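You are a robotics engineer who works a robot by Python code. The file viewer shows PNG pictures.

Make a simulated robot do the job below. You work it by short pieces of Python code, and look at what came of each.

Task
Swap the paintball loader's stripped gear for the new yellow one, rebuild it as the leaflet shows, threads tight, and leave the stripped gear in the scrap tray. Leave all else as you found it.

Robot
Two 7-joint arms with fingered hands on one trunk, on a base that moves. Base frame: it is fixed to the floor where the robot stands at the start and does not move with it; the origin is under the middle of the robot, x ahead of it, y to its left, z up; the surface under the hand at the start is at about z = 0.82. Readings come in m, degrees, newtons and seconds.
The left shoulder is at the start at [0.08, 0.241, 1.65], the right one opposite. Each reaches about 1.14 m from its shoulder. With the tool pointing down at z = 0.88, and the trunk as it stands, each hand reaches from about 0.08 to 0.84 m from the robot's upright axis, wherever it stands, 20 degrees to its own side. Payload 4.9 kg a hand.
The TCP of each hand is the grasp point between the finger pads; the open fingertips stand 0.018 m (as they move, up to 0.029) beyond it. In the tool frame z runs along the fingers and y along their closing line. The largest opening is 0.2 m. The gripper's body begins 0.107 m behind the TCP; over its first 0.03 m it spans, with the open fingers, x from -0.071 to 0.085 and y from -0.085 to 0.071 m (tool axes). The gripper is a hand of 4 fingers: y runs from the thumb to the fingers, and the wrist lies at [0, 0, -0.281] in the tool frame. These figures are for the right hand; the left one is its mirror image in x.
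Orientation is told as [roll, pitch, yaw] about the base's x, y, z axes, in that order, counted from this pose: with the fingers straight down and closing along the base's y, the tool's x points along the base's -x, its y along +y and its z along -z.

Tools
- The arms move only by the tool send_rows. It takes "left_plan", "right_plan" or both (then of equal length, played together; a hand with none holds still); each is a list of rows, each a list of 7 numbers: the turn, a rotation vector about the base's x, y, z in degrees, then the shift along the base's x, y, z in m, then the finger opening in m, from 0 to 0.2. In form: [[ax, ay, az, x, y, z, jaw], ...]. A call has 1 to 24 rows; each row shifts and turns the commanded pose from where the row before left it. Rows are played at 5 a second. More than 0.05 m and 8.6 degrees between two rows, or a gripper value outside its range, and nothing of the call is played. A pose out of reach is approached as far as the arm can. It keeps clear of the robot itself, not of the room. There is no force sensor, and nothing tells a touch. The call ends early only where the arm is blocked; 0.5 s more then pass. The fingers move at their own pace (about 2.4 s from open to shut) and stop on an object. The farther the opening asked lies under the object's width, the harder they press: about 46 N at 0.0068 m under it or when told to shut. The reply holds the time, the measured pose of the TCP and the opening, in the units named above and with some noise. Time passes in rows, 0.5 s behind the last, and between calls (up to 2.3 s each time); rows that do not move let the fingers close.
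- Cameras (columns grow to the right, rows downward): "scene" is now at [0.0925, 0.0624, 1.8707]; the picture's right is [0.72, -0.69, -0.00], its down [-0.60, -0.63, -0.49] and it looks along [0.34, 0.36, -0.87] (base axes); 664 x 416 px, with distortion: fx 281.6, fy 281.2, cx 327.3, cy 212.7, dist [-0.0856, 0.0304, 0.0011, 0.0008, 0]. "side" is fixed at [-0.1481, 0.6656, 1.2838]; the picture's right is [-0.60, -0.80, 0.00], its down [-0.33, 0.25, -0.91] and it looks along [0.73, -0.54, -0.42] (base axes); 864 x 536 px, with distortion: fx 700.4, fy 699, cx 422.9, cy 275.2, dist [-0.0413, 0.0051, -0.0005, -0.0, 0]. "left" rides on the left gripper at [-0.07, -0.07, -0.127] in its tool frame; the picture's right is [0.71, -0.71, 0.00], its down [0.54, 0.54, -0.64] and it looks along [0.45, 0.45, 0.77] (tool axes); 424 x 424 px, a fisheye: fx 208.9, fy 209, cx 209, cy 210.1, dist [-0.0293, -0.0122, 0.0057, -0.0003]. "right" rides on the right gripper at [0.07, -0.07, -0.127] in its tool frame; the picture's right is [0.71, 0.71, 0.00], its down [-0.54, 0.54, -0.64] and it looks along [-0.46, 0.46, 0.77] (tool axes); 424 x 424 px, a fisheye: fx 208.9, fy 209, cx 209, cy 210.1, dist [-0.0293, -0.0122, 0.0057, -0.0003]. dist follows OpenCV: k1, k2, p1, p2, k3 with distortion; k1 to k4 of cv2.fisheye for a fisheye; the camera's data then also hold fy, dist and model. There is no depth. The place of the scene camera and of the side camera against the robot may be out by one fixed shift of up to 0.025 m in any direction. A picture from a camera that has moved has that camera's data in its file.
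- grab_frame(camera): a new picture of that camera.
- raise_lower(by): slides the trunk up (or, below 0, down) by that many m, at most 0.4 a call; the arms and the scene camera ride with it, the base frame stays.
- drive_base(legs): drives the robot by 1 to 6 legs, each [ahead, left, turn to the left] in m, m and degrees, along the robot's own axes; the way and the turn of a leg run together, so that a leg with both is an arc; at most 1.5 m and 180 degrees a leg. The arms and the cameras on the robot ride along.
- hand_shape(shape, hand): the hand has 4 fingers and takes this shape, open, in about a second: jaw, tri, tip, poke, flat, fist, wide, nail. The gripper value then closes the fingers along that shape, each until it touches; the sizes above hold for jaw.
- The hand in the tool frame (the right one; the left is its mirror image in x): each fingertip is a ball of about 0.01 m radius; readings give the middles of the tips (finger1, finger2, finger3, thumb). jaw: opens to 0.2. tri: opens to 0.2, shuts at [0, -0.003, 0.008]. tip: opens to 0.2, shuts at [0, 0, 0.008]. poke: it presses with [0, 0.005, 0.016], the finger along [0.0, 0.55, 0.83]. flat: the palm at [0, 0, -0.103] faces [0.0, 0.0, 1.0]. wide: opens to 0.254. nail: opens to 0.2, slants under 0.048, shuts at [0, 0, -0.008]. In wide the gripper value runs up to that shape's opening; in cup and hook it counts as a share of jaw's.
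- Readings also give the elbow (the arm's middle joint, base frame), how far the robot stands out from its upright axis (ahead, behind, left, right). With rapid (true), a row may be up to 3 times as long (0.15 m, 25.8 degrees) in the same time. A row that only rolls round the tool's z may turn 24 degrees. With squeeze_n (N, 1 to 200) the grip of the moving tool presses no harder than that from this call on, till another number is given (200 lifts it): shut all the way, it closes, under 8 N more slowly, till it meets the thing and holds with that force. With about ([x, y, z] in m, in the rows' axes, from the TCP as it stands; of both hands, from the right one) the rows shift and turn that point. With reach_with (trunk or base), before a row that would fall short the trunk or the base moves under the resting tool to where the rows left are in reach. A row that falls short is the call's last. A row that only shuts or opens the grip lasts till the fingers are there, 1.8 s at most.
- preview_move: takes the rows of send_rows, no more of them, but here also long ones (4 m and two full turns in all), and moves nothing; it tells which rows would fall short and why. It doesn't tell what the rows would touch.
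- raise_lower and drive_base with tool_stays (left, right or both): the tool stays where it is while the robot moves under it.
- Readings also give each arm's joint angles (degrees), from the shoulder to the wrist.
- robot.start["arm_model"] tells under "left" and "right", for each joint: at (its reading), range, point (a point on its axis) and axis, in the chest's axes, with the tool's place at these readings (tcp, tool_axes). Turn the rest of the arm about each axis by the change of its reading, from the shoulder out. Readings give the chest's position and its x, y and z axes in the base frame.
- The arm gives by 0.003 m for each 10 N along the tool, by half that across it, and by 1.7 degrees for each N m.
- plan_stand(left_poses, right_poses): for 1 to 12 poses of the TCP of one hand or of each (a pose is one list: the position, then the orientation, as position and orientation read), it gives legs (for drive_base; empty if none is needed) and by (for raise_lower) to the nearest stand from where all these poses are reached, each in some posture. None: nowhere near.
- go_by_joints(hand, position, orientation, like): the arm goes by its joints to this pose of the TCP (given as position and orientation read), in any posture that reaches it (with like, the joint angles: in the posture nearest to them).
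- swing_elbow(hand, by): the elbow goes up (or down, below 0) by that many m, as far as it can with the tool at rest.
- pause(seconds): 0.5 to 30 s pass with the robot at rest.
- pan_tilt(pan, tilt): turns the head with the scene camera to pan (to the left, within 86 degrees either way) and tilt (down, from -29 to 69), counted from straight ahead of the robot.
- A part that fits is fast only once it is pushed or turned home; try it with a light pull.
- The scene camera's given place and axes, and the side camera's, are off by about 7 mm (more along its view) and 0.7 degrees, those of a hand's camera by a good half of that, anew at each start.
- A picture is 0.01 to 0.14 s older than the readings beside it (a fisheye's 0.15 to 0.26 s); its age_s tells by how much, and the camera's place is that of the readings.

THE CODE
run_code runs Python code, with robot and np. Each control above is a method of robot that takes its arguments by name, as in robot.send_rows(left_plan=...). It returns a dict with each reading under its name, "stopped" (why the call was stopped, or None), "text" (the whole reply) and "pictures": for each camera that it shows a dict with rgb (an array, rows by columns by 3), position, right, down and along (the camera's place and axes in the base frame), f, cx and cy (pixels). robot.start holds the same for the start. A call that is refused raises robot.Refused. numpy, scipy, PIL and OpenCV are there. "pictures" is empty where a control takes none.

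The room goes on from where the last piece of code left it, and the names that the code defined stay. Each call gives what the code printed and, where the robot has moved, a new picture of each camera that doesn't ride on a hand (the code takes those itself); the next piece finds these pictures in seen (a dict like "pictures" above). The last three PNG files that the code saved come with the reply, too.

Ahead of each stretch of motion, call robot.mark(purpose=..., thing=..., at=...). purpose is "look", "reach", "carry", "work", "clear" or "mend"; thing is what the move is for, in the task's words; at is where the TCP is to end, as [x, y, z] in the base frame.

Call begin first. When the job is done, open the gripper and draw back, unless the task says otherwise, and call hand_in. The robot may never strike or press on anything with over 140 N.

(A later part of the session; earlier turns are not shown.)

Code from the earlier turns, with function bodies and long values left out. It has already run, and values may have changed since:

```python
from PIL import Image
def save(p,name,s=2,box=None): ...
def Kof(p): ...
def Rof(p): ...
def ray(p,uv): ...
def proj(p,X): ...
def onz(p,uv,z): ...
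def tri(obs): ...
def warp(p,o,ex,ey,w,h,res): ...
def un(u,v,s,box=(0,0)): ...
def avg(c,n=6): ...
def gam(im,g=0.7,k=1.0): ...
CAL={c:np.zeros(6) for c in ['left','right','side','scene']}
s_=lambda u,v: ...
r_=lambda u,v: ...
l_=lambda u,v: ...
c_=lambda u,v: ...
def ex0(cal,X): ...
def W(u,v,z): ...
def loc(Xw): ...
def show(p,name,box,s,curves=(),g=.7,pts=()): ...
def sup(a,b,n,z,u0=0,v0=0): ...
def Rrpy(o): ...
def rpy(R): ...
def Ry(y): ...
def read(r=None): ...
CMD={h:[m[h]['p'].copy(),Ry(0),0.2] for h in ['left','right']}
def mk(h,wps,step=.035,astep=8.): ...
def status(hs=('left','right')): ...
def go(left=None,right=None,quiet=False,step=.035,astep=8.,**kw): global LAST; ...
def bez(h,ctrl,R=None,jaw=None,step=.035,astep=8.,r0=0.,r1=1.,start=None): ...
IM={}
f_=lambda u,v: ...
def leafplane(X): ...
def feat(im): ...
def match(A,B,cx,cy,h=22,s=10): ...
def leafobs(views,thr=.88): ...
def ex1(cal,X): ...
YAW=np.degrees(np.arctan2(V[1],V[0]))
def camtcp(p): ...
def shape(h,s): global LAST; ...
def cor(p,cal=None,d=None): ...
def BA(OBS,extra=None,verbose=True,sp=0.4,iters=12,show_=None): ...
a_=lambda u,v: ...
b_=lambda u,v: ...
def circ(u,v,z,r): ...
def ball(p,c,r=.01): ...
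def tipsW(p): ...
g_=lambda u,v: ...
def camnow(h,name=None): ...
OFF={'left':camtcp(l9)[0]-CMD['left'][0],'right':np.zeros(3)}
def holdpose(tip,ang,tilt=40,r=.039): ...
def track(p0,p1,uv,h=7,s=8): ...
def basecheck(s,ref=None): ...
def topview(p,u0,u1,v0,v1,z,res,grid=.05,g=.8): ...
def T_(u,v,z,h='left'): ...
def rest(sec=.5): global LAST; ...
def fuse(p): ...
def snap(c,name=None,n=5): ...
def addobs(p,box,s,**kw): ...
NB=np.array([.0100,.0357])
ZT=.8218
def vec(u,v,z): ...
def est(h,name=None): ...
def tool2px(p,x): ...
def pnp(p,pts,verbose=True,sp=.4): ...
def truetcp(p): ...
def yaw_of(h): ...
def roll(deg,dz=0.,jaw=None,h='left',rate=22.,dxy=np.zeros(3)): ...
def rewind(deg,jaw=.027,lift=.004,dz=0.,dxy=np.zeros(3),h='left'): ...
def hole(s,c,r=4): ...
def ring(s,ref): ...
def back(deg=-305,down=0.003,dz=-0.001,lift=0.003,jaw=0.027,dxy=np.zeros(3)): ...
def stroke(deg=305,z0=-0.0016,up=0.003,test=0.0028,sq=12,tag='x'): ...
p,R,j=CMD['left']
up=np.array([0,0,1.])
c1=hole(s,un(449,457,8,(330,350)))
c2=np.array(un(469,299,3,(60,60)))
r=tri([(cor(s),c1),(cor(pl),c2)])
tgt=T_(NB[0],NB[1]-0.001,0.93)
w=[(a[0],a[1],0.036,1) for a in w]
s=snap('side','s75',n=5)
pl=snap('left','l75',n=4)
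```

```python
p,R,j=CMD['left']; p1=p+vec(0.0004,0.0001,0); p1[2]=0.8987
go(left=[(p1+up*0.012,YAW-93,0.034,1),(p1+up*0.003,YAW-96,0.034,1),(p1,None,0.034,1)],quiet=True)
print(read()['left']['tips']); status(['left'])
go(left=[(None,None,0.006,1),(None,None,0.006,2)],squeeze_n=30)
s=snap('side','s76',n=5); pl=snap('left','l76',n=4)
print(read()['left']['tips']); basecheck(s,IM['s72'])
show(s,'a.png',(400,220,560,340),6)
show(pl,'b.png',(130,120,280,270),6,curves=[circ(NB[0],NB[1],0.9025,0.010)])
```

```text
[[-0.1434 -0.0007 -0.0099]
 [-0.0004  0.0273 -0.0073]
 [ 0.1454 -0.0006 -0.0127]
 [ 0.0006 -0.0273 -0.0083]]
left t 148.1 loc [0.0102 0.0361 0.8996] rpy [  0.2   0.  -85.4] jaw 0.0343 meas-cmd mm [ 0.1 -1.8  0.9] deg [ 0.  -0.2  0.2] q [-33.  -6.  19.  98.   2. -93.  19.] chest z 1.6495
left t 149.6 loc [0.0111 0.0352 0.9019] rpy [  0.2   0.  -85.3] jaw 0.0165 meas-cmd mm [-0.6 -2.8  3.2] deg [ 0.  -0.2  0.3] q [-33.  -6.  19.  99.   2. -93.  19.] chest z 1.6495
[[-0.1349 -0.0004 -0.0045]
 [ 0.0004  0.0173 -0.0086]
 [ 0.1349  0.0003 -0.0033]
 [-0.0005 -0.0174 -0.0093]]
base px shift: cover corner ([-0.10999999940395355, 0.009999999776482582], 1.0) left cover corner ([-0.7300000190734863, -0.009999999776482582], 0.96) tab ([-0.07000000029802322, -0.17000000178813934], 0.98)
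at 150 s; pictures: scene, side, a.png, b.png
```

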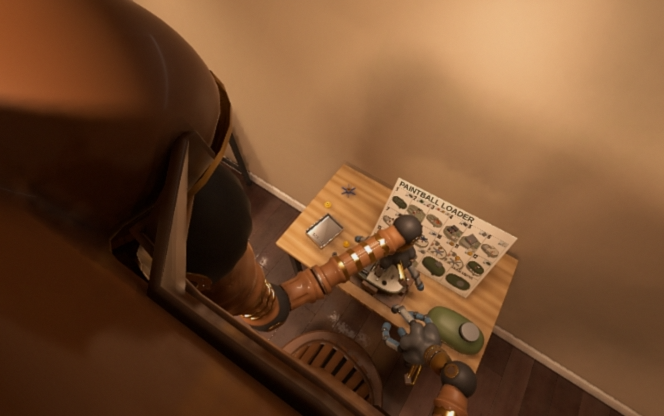

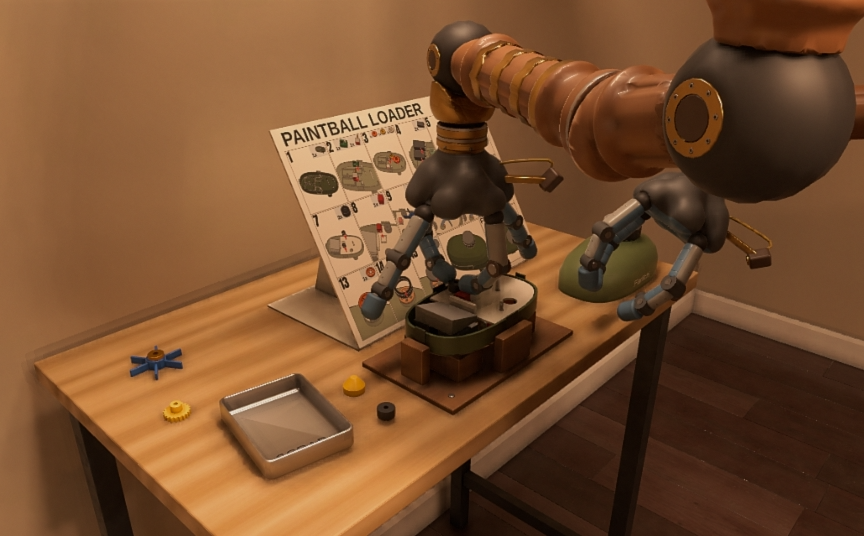

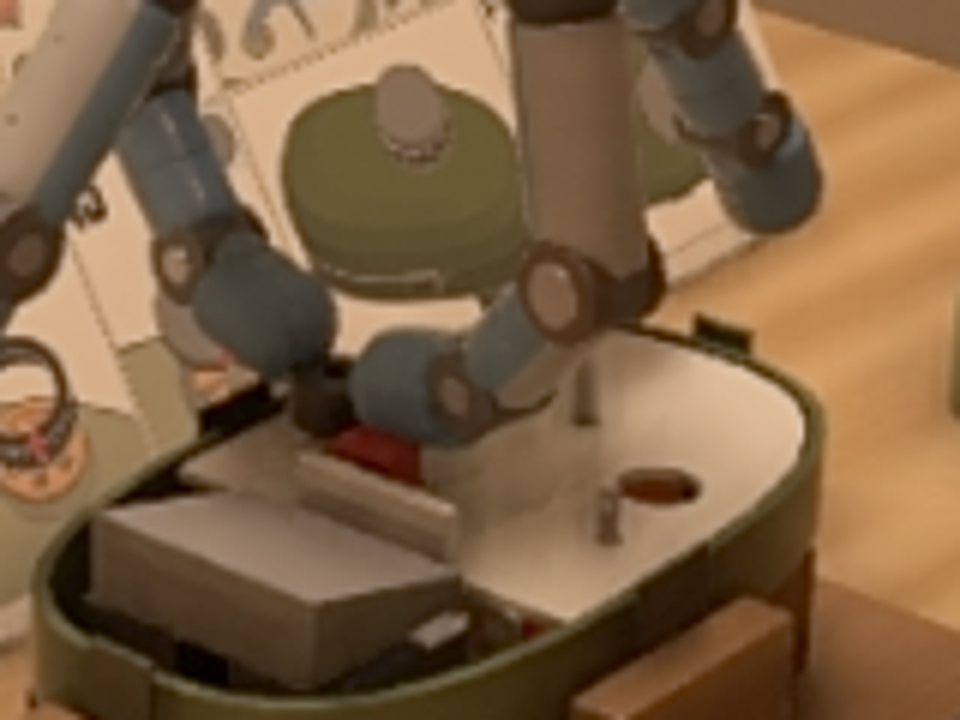

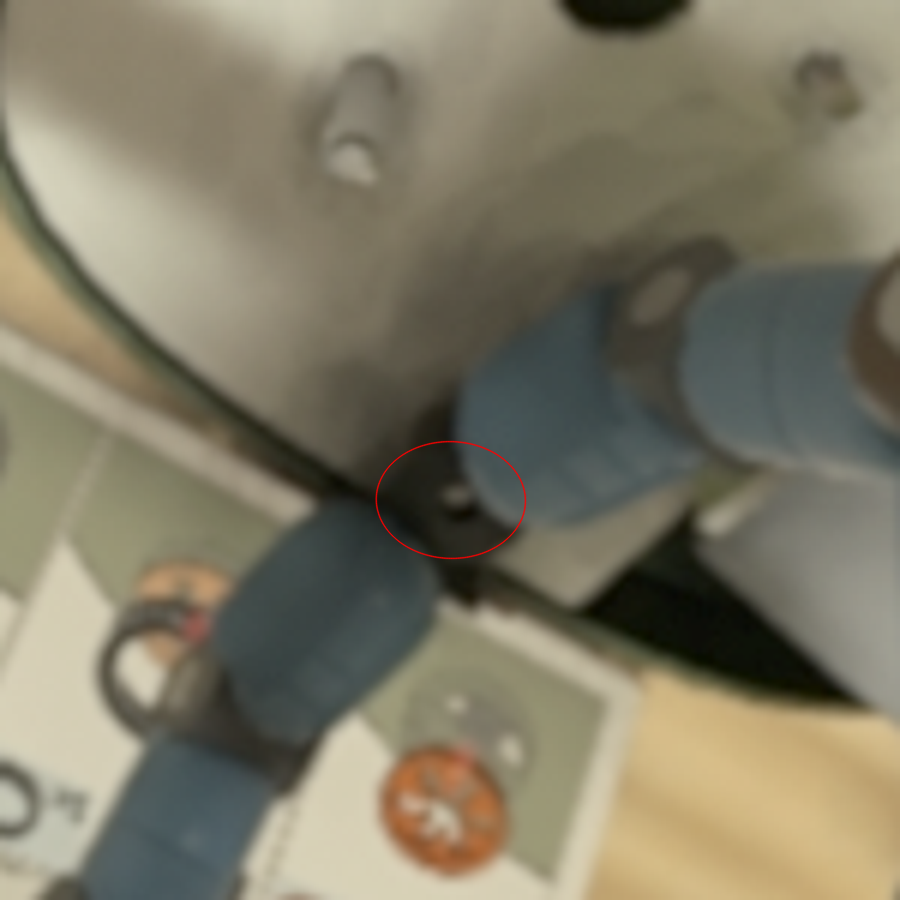

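```python
robot.mark(purpose='work',thing='back thumb nut',at=list(W(NB[0],NB[1],0.900)))
go(left=roll(42,rate=8.5)+[(None,None,None,1)])
s=snap('side','s77',n=5); pl=snap('left','l77',n=4)
print(read()['left']['tips']); basecheck(s,IM['s76'])
show(s,'a.png',(400,220,560,340),6)
show(pl,'b.png',(130,120,280,270),6,curves=[circ(NB[0],NB[1],0.9025,0.010)])
```

```text
left t 151.3 loc [0.0092 0.0367 0.9004] rpy [  0.3   0.  -43.8] jaw 0.0156 meas-cmd mm [ 0.5 -0.7  1.7] deg [ 0.2 -0.2 -0.2] q [-29.  -5.  16.  98.   1. -93.  60.] chest z 1.6495
[[-0.1243  0.0003  0.0022]
 [-0.0042  0.0171 -0.0085]
 [ 0.1247 -0.0006  0.002 ]
 [-0.0008 -0.0161 -0.0077]]
base px shift: cover corner ([-4.289999961853027, 1.2599999904632568], 0.69) left cover corner ([0.6200000047683716, 0.2199999988079071], 0.97) tab ([0.7099999785423279, 0.05999999865889549], 0.94)
at 151 s; pictures: scene, side, a.png, b.png
```

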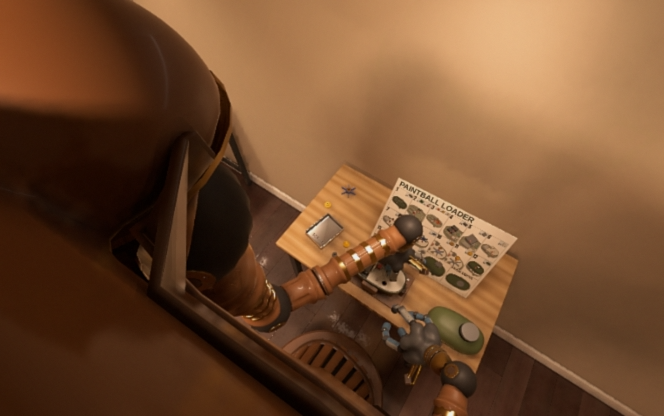

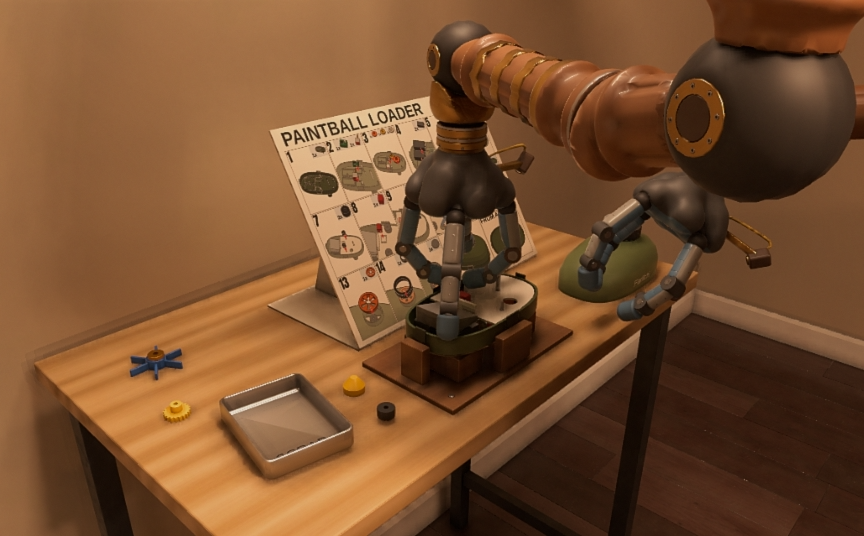

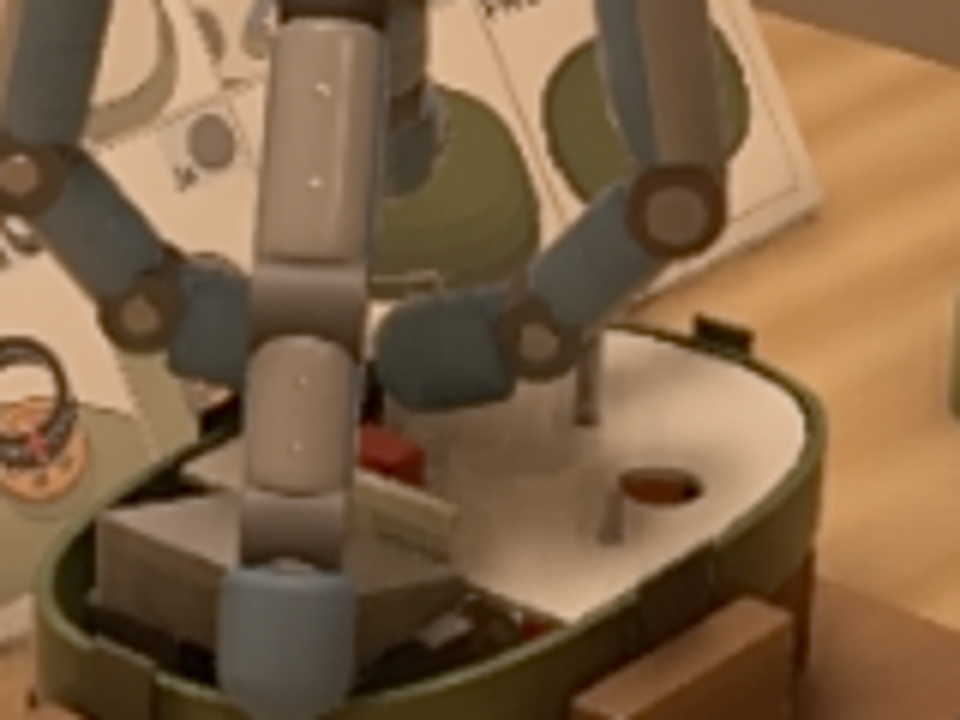

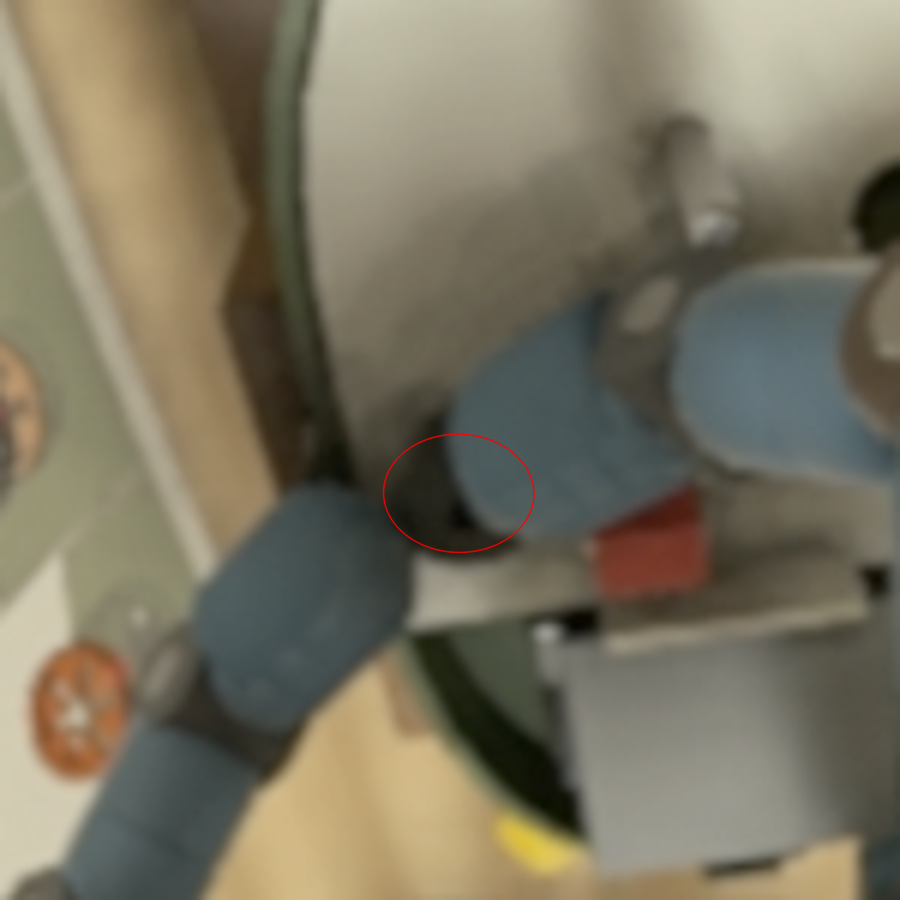

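```python
p,R,j=CMD['left']; p1=p.copy(); p1[2]=0.8952
go(left=[(p,R,0.026,1),(p,YAW-62,0.028,1),(p,YAW-85,0.031,1),(p1+up*0.001,YAW-90,0.031,1),(p1,None,0.031,1)],quiet=True)
print(read()['left']['tips']); status(['left'])
s=snap('side','s78',n=5); pl=snap('left','l78',n=4); basecheck(s,IM['s72'])
a=show(pl,None,(150,150,260,250),5,pts=[])
go(left=[(None,None,0.006,1),(None,None,0.006,1)],squeeze_n=200)
s=snap('side','s79',n=5); pl=snap('left','l79',n=4)
print(read()['left']['tips']); basecheck(s,IM['s72'])
show(s,'a.png',(400,220,560,340),6)
b=show(pl,None,(150,150,260,250),5); Image.fromarray(np.hstack([a,b])).save('b.png')
```

```text
[[-0.1417 -0.0002 -0.0104]
 [-0.0001  0.0245 -0.0074]
 [ 0.1455 -0.0014 -0.0131]
 [ 0.0002 -0.0252 -0.0079]]
left t 153.8 loc [0.0116 0.0359 0.8952] rpy [ -0.1   0.  -79.6] jaw 0.0319 meas-cmd mm [ 0.2 -3.2  0. ] deg [-0.   0.1 -0. ] q [-31.  -5.  17.  98.   2. -93.  24.] chest z 1.6495
base px shift: cover corner ([0.20000000298023224, 0.09000000357627869], 1.0) left cover corner ([-0.15000000596046448, 0.25999999046325684], 0.96) tab ([0.28999999165534973, -0.009999999776482582], 0.98)
left t 155.1 loc [0.0109 0.0347 0.8963] rpy [ -0.1  -0.1 -79.7] jaw 0.0155 meas-cmd mm [-1.2 -2.7  1.1] deg [-0.1  0.1 -0.1] q [-31.  -5.  17.  98.   2. -92.  24.] chest z 1.6495
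[[-0.127   0.      0.0012]
 [ 0.0029  0.0171 -0.0092]
 [ 0.1279 -0.0005 -0.0015]
 [ 0.0001 -0.0161 -0.0087]]
base px shift: cover corner ([0.8700000047683716, 0.3400000035762787], 0.99) left cover corner ([-0.20000000298023224, 0.5299999713897705], 0.93) tab ([0.6100000143051147, 0.029999999329447746], 0.98)
at 155 s; pictures: scene, side, a.png, b.png
```

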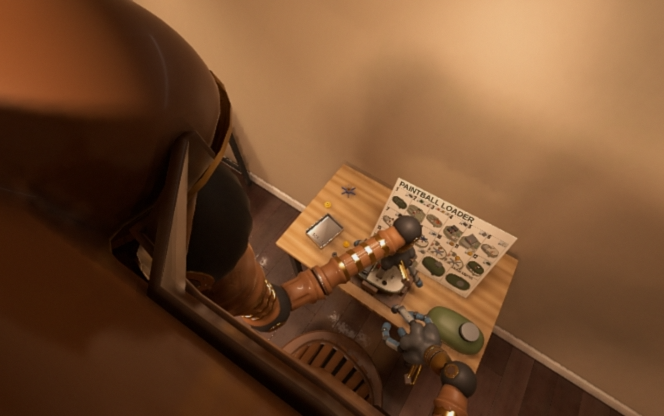

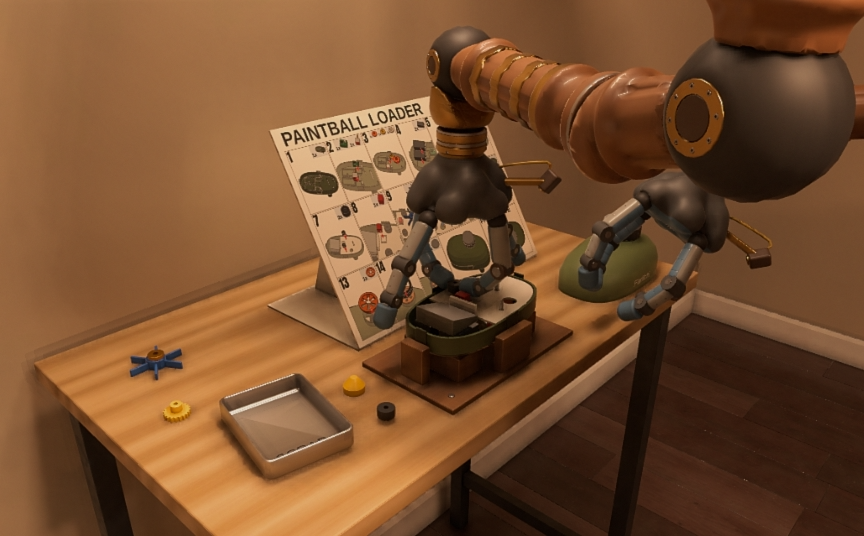

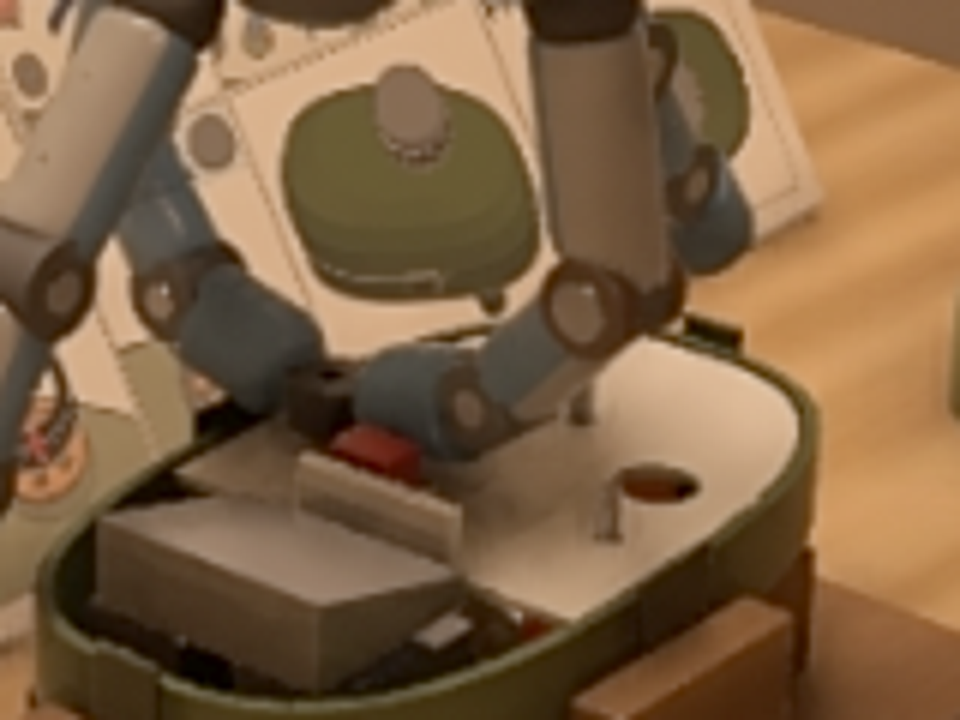

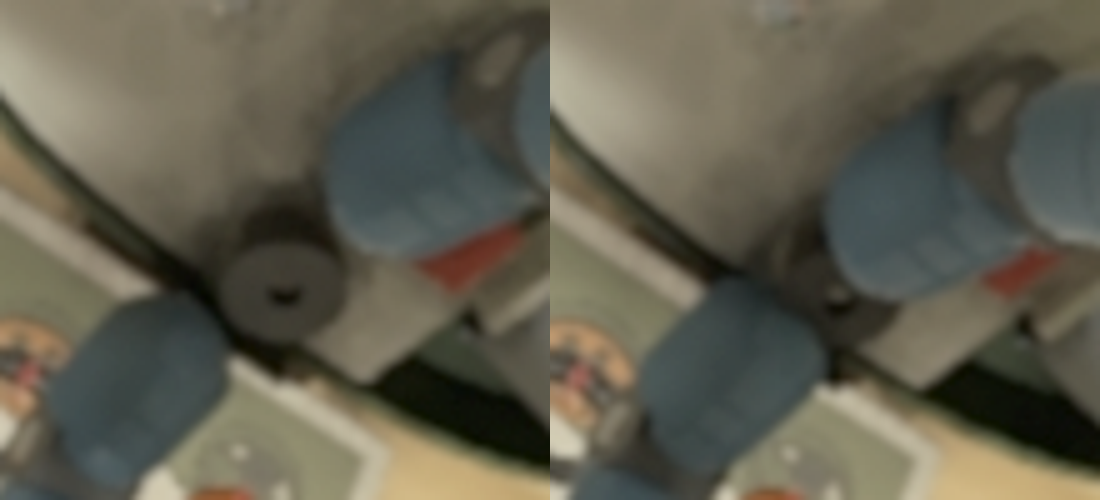

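```python
go(left=roll(33,rate=8.5)+[(None,None,None,1)])
s=snap('side','s80',n=5); pl=snap('left','l80',n=4)
print(read()['left']['tips']); basecheck(s,IM['s79']); print('right tab',track(IM['s79'],s,(519,275)))
show(s,'a.png',(400,220,560,340),6)
a=show(IM['l79'],None,(150,150,260,250),5); b=show(pl,None,(150,150,260,250),5); Image.fromarray(np.hstack([a,b])).save('b.png')
```

```text
left t 156.3 loc [0.0107 0.0381 0.8978] rpy [  0.3   0.7 -50.7] jaw 0.0138 meas-cmd mm [ 2.2 -1.9  2.6] deg [ 0.7  0.2 -4.1] q [-28.  -5.  15.  98.   1. -93.  53.] chest z 1.6484
[[-0.1286 -0.0011  0.0005]
 [ 0.0023  0.015  -0.0091]
 [ 0.1109  0.0273  0.0054]
 [-0.0006 -0.0173 -0.0075]]
base px shift: cover corner ([0.9900000095367432, 0.33000001311302185], 0.96) left cover corner ([-2.3399999141693115, -2.619999885559082], 0.62) tab ([0.15000000596046448, -0.029999999329447746], 0.99)
right tab ([-0.25999999046325684, -0.20999999344348907], 0.9)
at 156 s; pictures: scene, side, a.png, b.png
```

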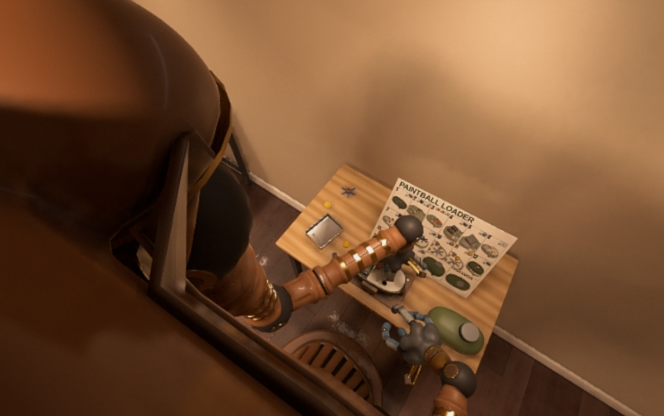

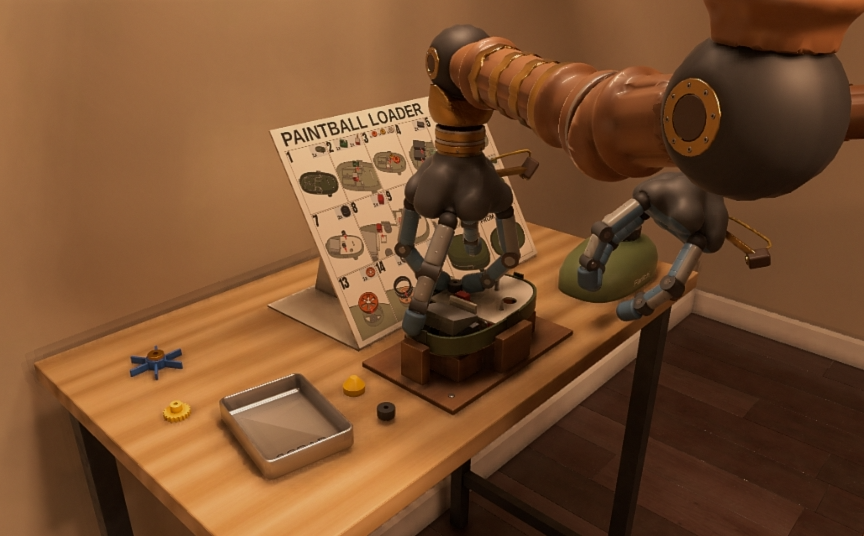

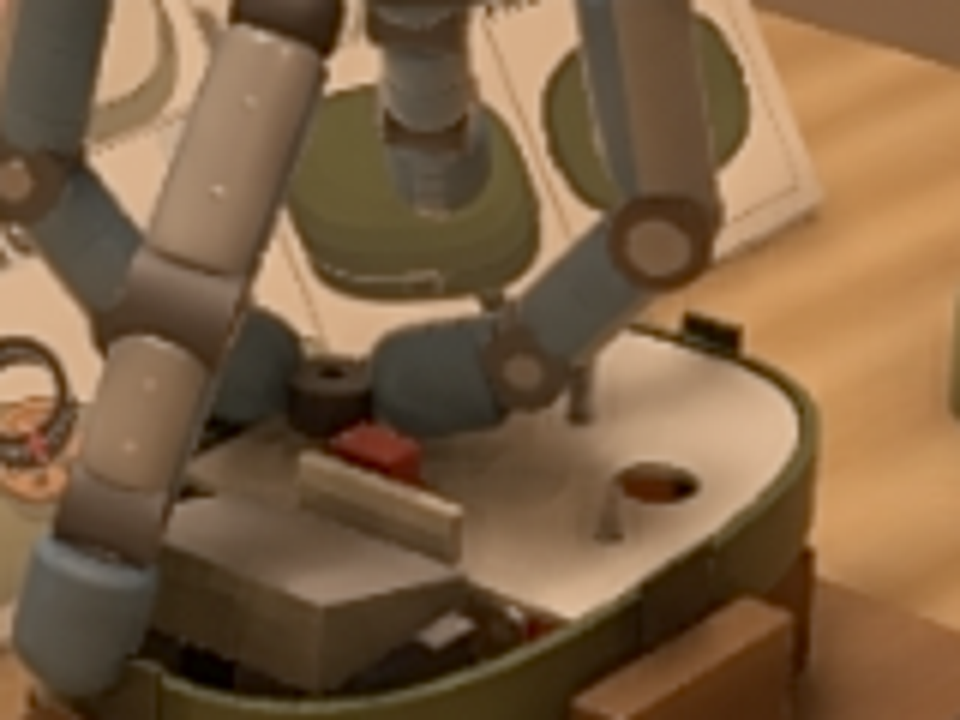

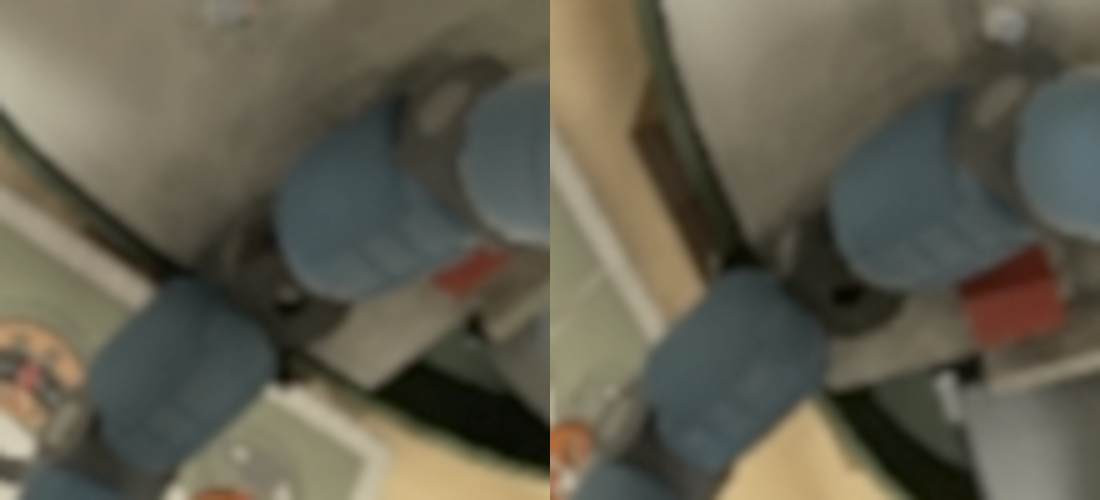

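```python
tgt=T_(NB[0],NB[1]-0.002,0.965)
robot.mark(purpose='clear',thing='back thumb nut',at=list(tgt))
p,R,j=CMD['left']
go(left=[(p,R,0.027,1),(p+up*0.002,YAW-65,0.029,1),(p+up*0.010,YAW-73,0.032,1),(p+up*0.03,YAW-81,0.04,1),(p+up*0.055,YAW-89,0.06,1),(tgt,YAW-97,0.08,1)])
s=snap('side','s81',n=5); pl=snap('left','l81',n=4)
print(read()['left']['tips']); basecheck(s,IM['s72']); print(hole(s,(456,282)),hole(IM['s75'],(456,282)))
show(s,'a.png',(390,240,560,380),6)
show(pl,'b.png',(110,70,310,270),4,curves=[circ(NB[0],NB[1],0.9025,0.010)])
```

```text
left t 159.0 loc [0.0105 0.0338 0.9652] rpy [  0.3   0.1 -86.3] jaw 0.0666 meas-cmd mm [-0.9 -2.7  0.7] deg [ 0.1 -0.3  0.3] q [ -35.   -6.   21.  107.    2. -102.   18.] chest z 1.6495
[[-0.1474  0.0004 -0.0143]
 [-0.0005  0.0506  0.008 ]
 [ 0.1413  0.0001 -0.0091]
 [ 0.0004 -0.0481  0.0085]]
base px shift: cover corner ([1.059999942779541, 0.28999999165534973], 0.99) left cover corner ([-0.2800000011920929, 0.4099999964237213], 0.96) tab ([0.5699999928474426, -0.029999999329447746], 0.99)
[454.9103 281.7615] [455.6128 281.6585]
at 159 s; pictures: scene, side, a.png, b.png
```

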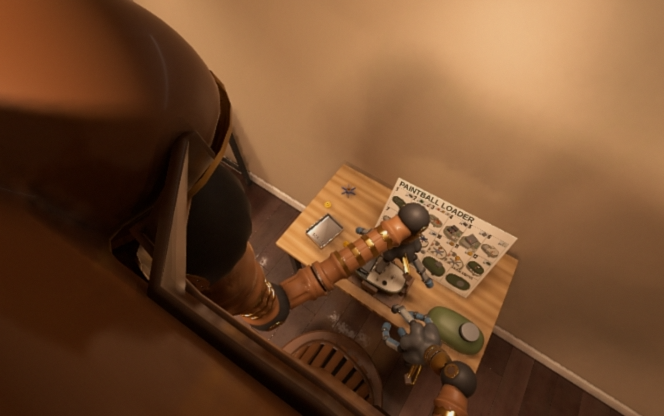

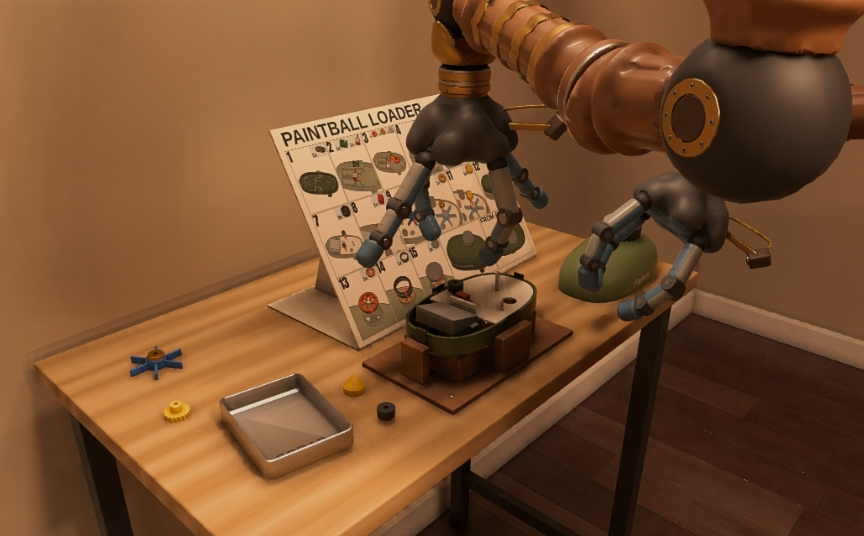

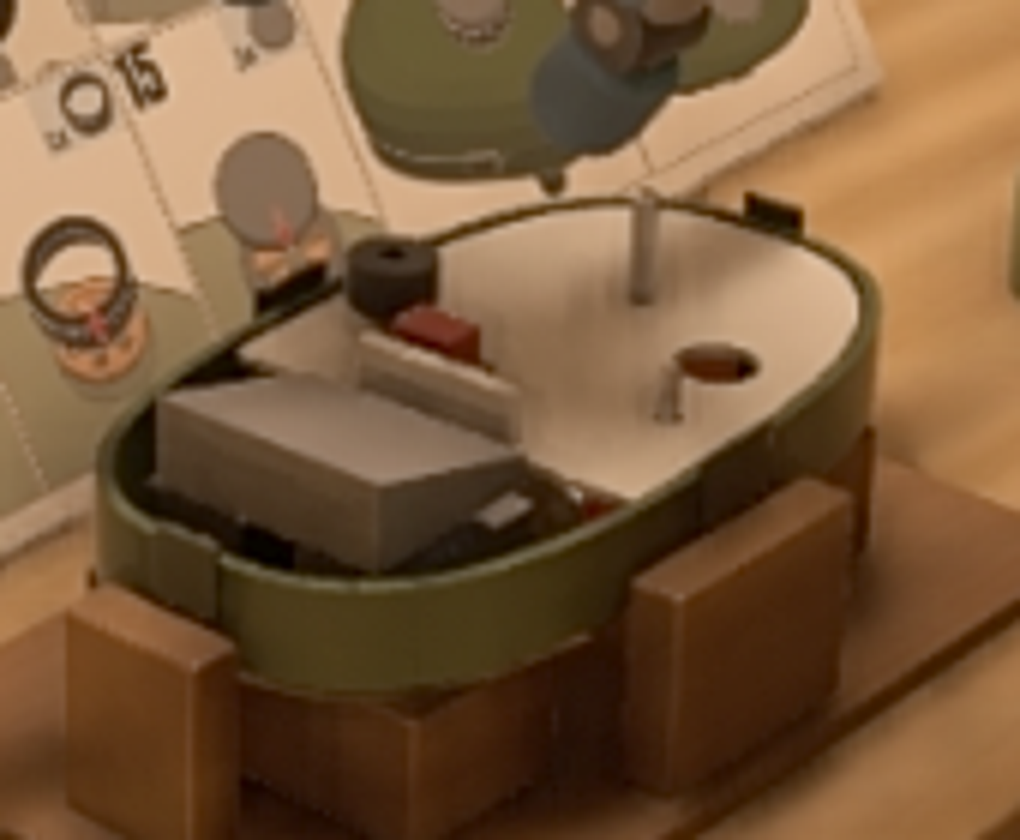

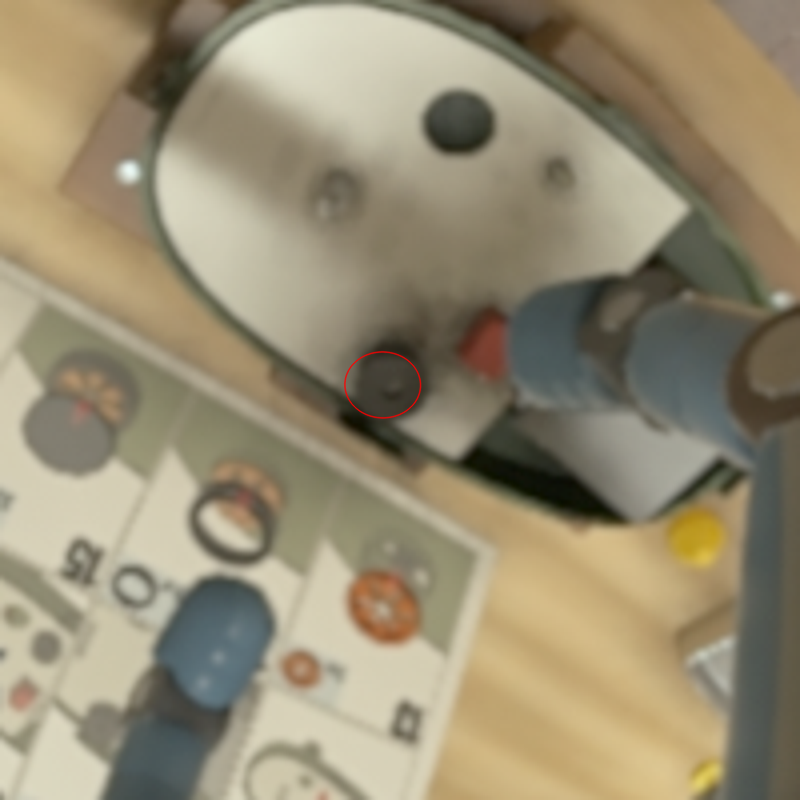

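```python
NBn=np.array([0.0088,0.0356])
robot.mark(purpose='reach',thing='back thumb nut',at=list(W(NBn[0],NBn[1],0.918)))
shape('left','jaw'); CMD['left'][2]=0.2
w=roll(-156,jaw=0.03,rate=23)
p=CMD['left'][0]; t1=T_(NBn[0],NBn[1],0.928)
w+=[(p+(t1-p)*0.4,YAW-261,0.03,1),(p+(t1-p)*0.8,YAW-269,0.03,1),(t1,YAW-277,0.03,1),(None,None,0.03,2)]
go(left=w)
s=snap('side','s82',n=5); pl=snap('left','l82',n=4)
print(read()['left']['tips'])
show(s,'a.png',(400,220,560,340),6)
show(pl,'b.png',(130,120,280,270),6,curves=[circ(NBn[0],NBn[1],0.9025,0.010)])
a,R=camtcp(pl); print(loc(a), tool2px(pl,[0,0,a[2]-0.9025]))
```

```text
[[-0.1111 -0.0002  0.0077]
 [ 0.      0.1086  0.0083]
 [ 0.1095  0.0008  0.0083]
 [-0.001  -0.1091  0.0075]] 0.1922
left t 163.1 loc [0.0096 0.0373 0.9275] rpy [ 0.1 -0.2 93.5] jaw 0.0337 meas-cmd mm [ 0.7 -2.7 -0. ] deg [0.2 0.1 0.1] q [ -46.   -6.   31.  102.    3.  -97. -161.] chest z 1.6492
[[-0.0202  0.0004  0.0058]
 [ 0.0003  0.0197  0.0048]
 [ 0.0203 -0.0002  0.0051]
 [ 0.0002 -0.0243  0.0066]]
[0.0102 0.0363 0.9275] [204.9575 184.3895]
at 163 s; pictures: scene, side, a.png, b.png
```

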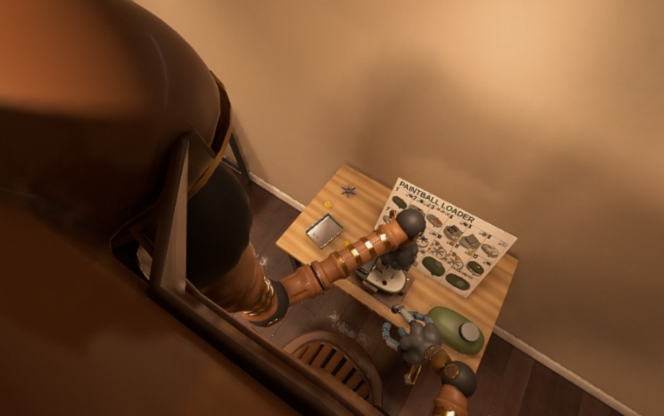

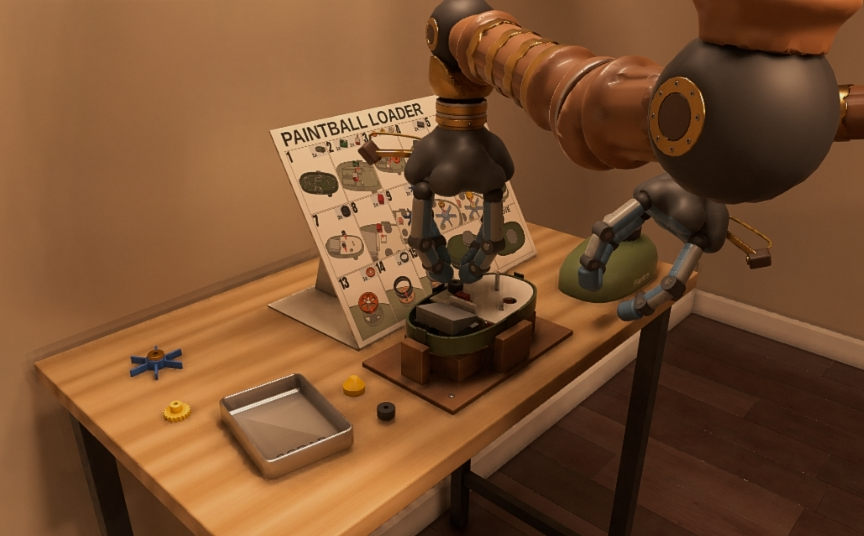

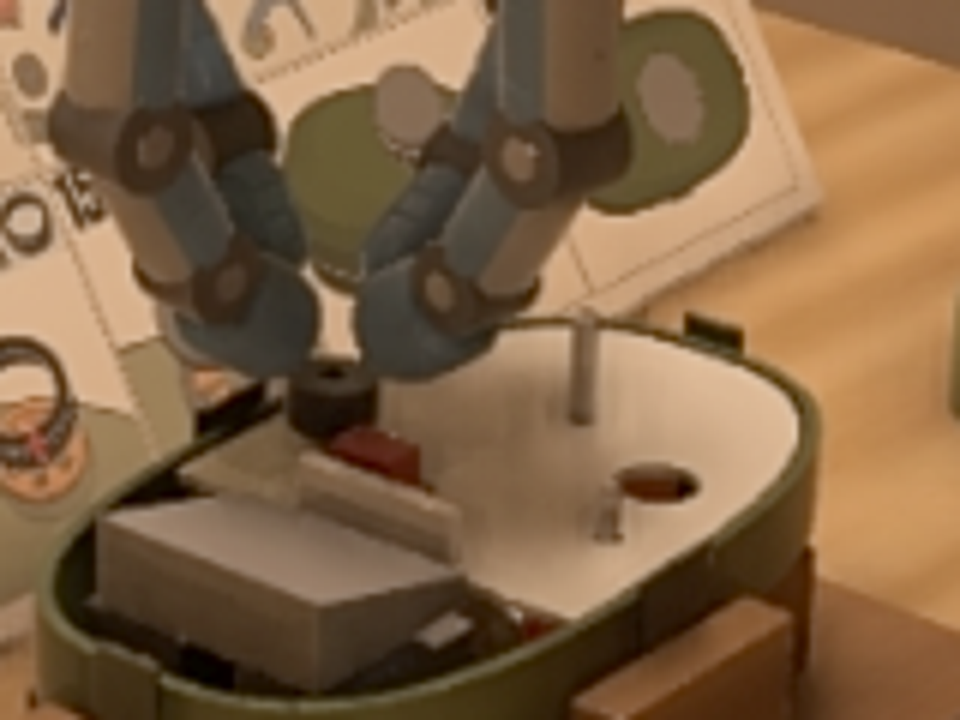

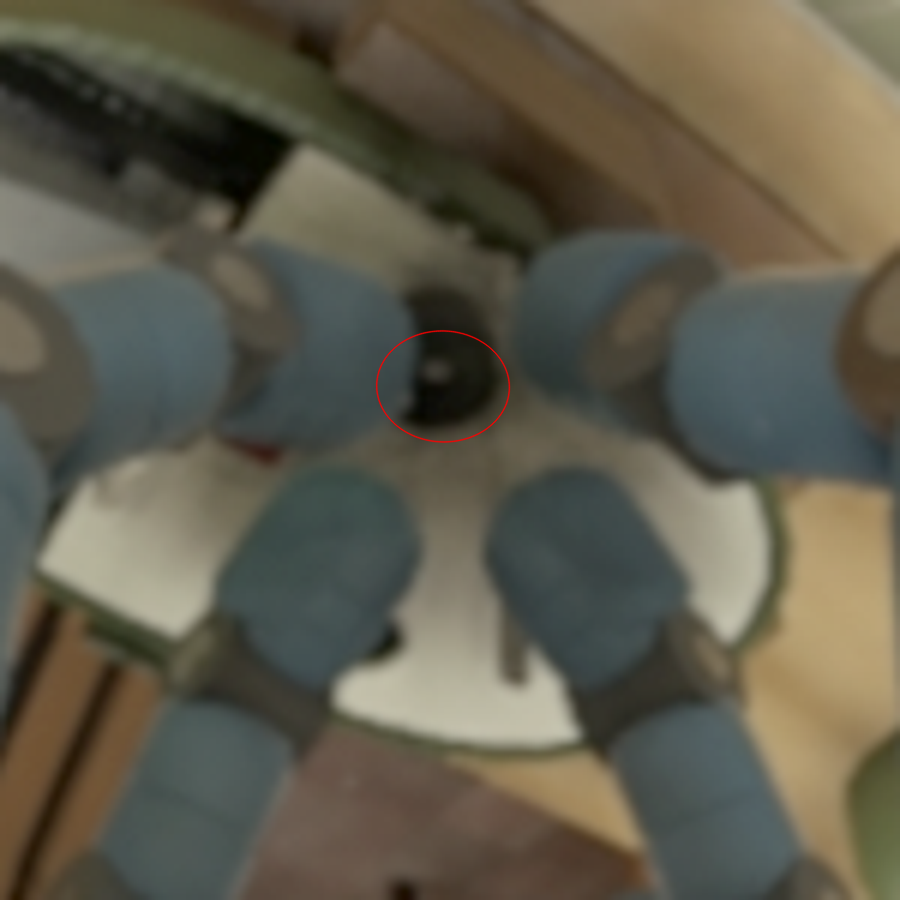

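```python
a=show(IM['l81'],None,(193,151,223,181),20); b=show(IM['l82'],None,(187,167,217,197),20,g=.5); Image.fromarray(np.hstack([a,b])).save('a.png')
c1=np.array(un(391,386,4,(110,70))); c2=np.array(un(434,374,6,(130,120))); c3=hole(IM['s81'],(455,282))
for obs in ([(cor(IM['l81']),c1),(cor(IM['l82']),c2)],[(cor(IM['l81']),c1),(cor(IM['l82']),c2),(cor(IM['s81']),c3)],[(cor(IM['l82']),c2),(cor(IM['s81']),c3)],[(cor(IM['l81']),c1),(cor(IM['s81']),c3)]):
    r=tri(obs); print(loc(r[0]),r[1])
print(CAL)
```

```text
[0.0072 0.0355 0.9001] [0.0, 0.0]
[0.0073 0.0357 0.9017] [0.0009, 0.0008, 0.0009]
[0.007  0.0362 0.9023] [0.0007, 0.0007]
[0.0076 0.0352 0.9024] [0.0007, 0.0007]
{'left': array([ 0.003 ,  0.0012, -0.0073, -0.0049,  0.0038, -0.0026]), 'right': array([-0.0016,  0.0029,  0.0007, -0.0038, -0.0003,  0.0052]), 'side': array([-0.0126, -0.0025, -0.0016, -0.0011, -0.0025, -0.0022]), 'scene': array([0.0062, 0.0039, 0.0065, 0.0029, 0.0012, 0.0042])}
at 163 s; pictures: a.png
```

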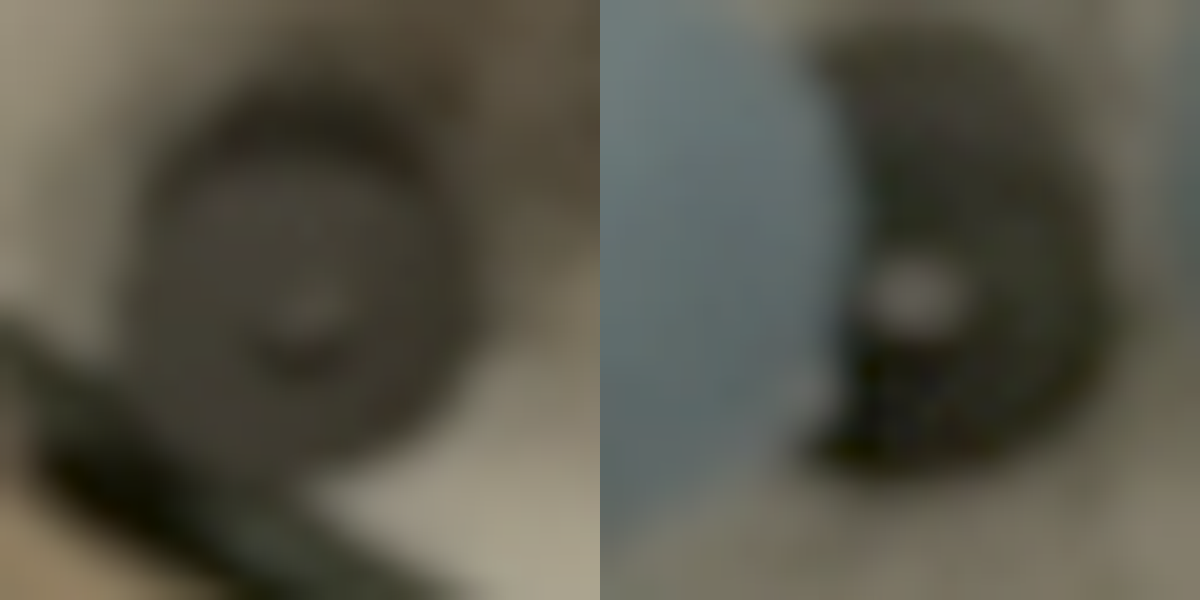

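```python
p,R,j=CMD['left']; p1=p+vec(-0.0023,-0.0006,0); p1[2]=0.9155
go(left=[(p1+up*0.003,R,0.026,1),(p1,R,0.022,1),(None,None,0.002,1),(None,None,0.002,1)],squeeze_n=14)
s=snap('side','s83',n=5); pl=snap('left','l83',n=4)
print(read()['left']['tips']); basecheck(s,IM['s82'])
show(s,'a.png',(400,220,560,340),6)
show(pl,'b.png',(130,120,280,270),6,curves=[circ(0.0073,0.0357,0.9025,0.010)])
```

```text
left t 164.8 loc [0.0058 0.0345 0.9153] rpy [ 0.2 -0.2 93.5] jaw 0.0229 meas-cmd mm [-1.8 -1.6 -0.2] deg [0.2 0.2 0.1] q [ -46.   -6.   31.  101.    3.  -96. -161.] chest z 1.6489
[[-0.0131 -0.0004  0.0045]
 [-0.0001  0.0124  0.0023]
 [ 0.0128 -0.0019  0.0041]
 [-0.0001 -0.0133  0.0029]]
base px shift: cover corner ([-0.03999999910593033, -0.009999999776482582], 1.0) left cover corner ([0.0, -0.009999999776482582], 1.0) tab ([-0.029999999329447746, -0.029999999329447746], 0.99)
at 165 s; pictures: scene, side, a.png, b.png
```

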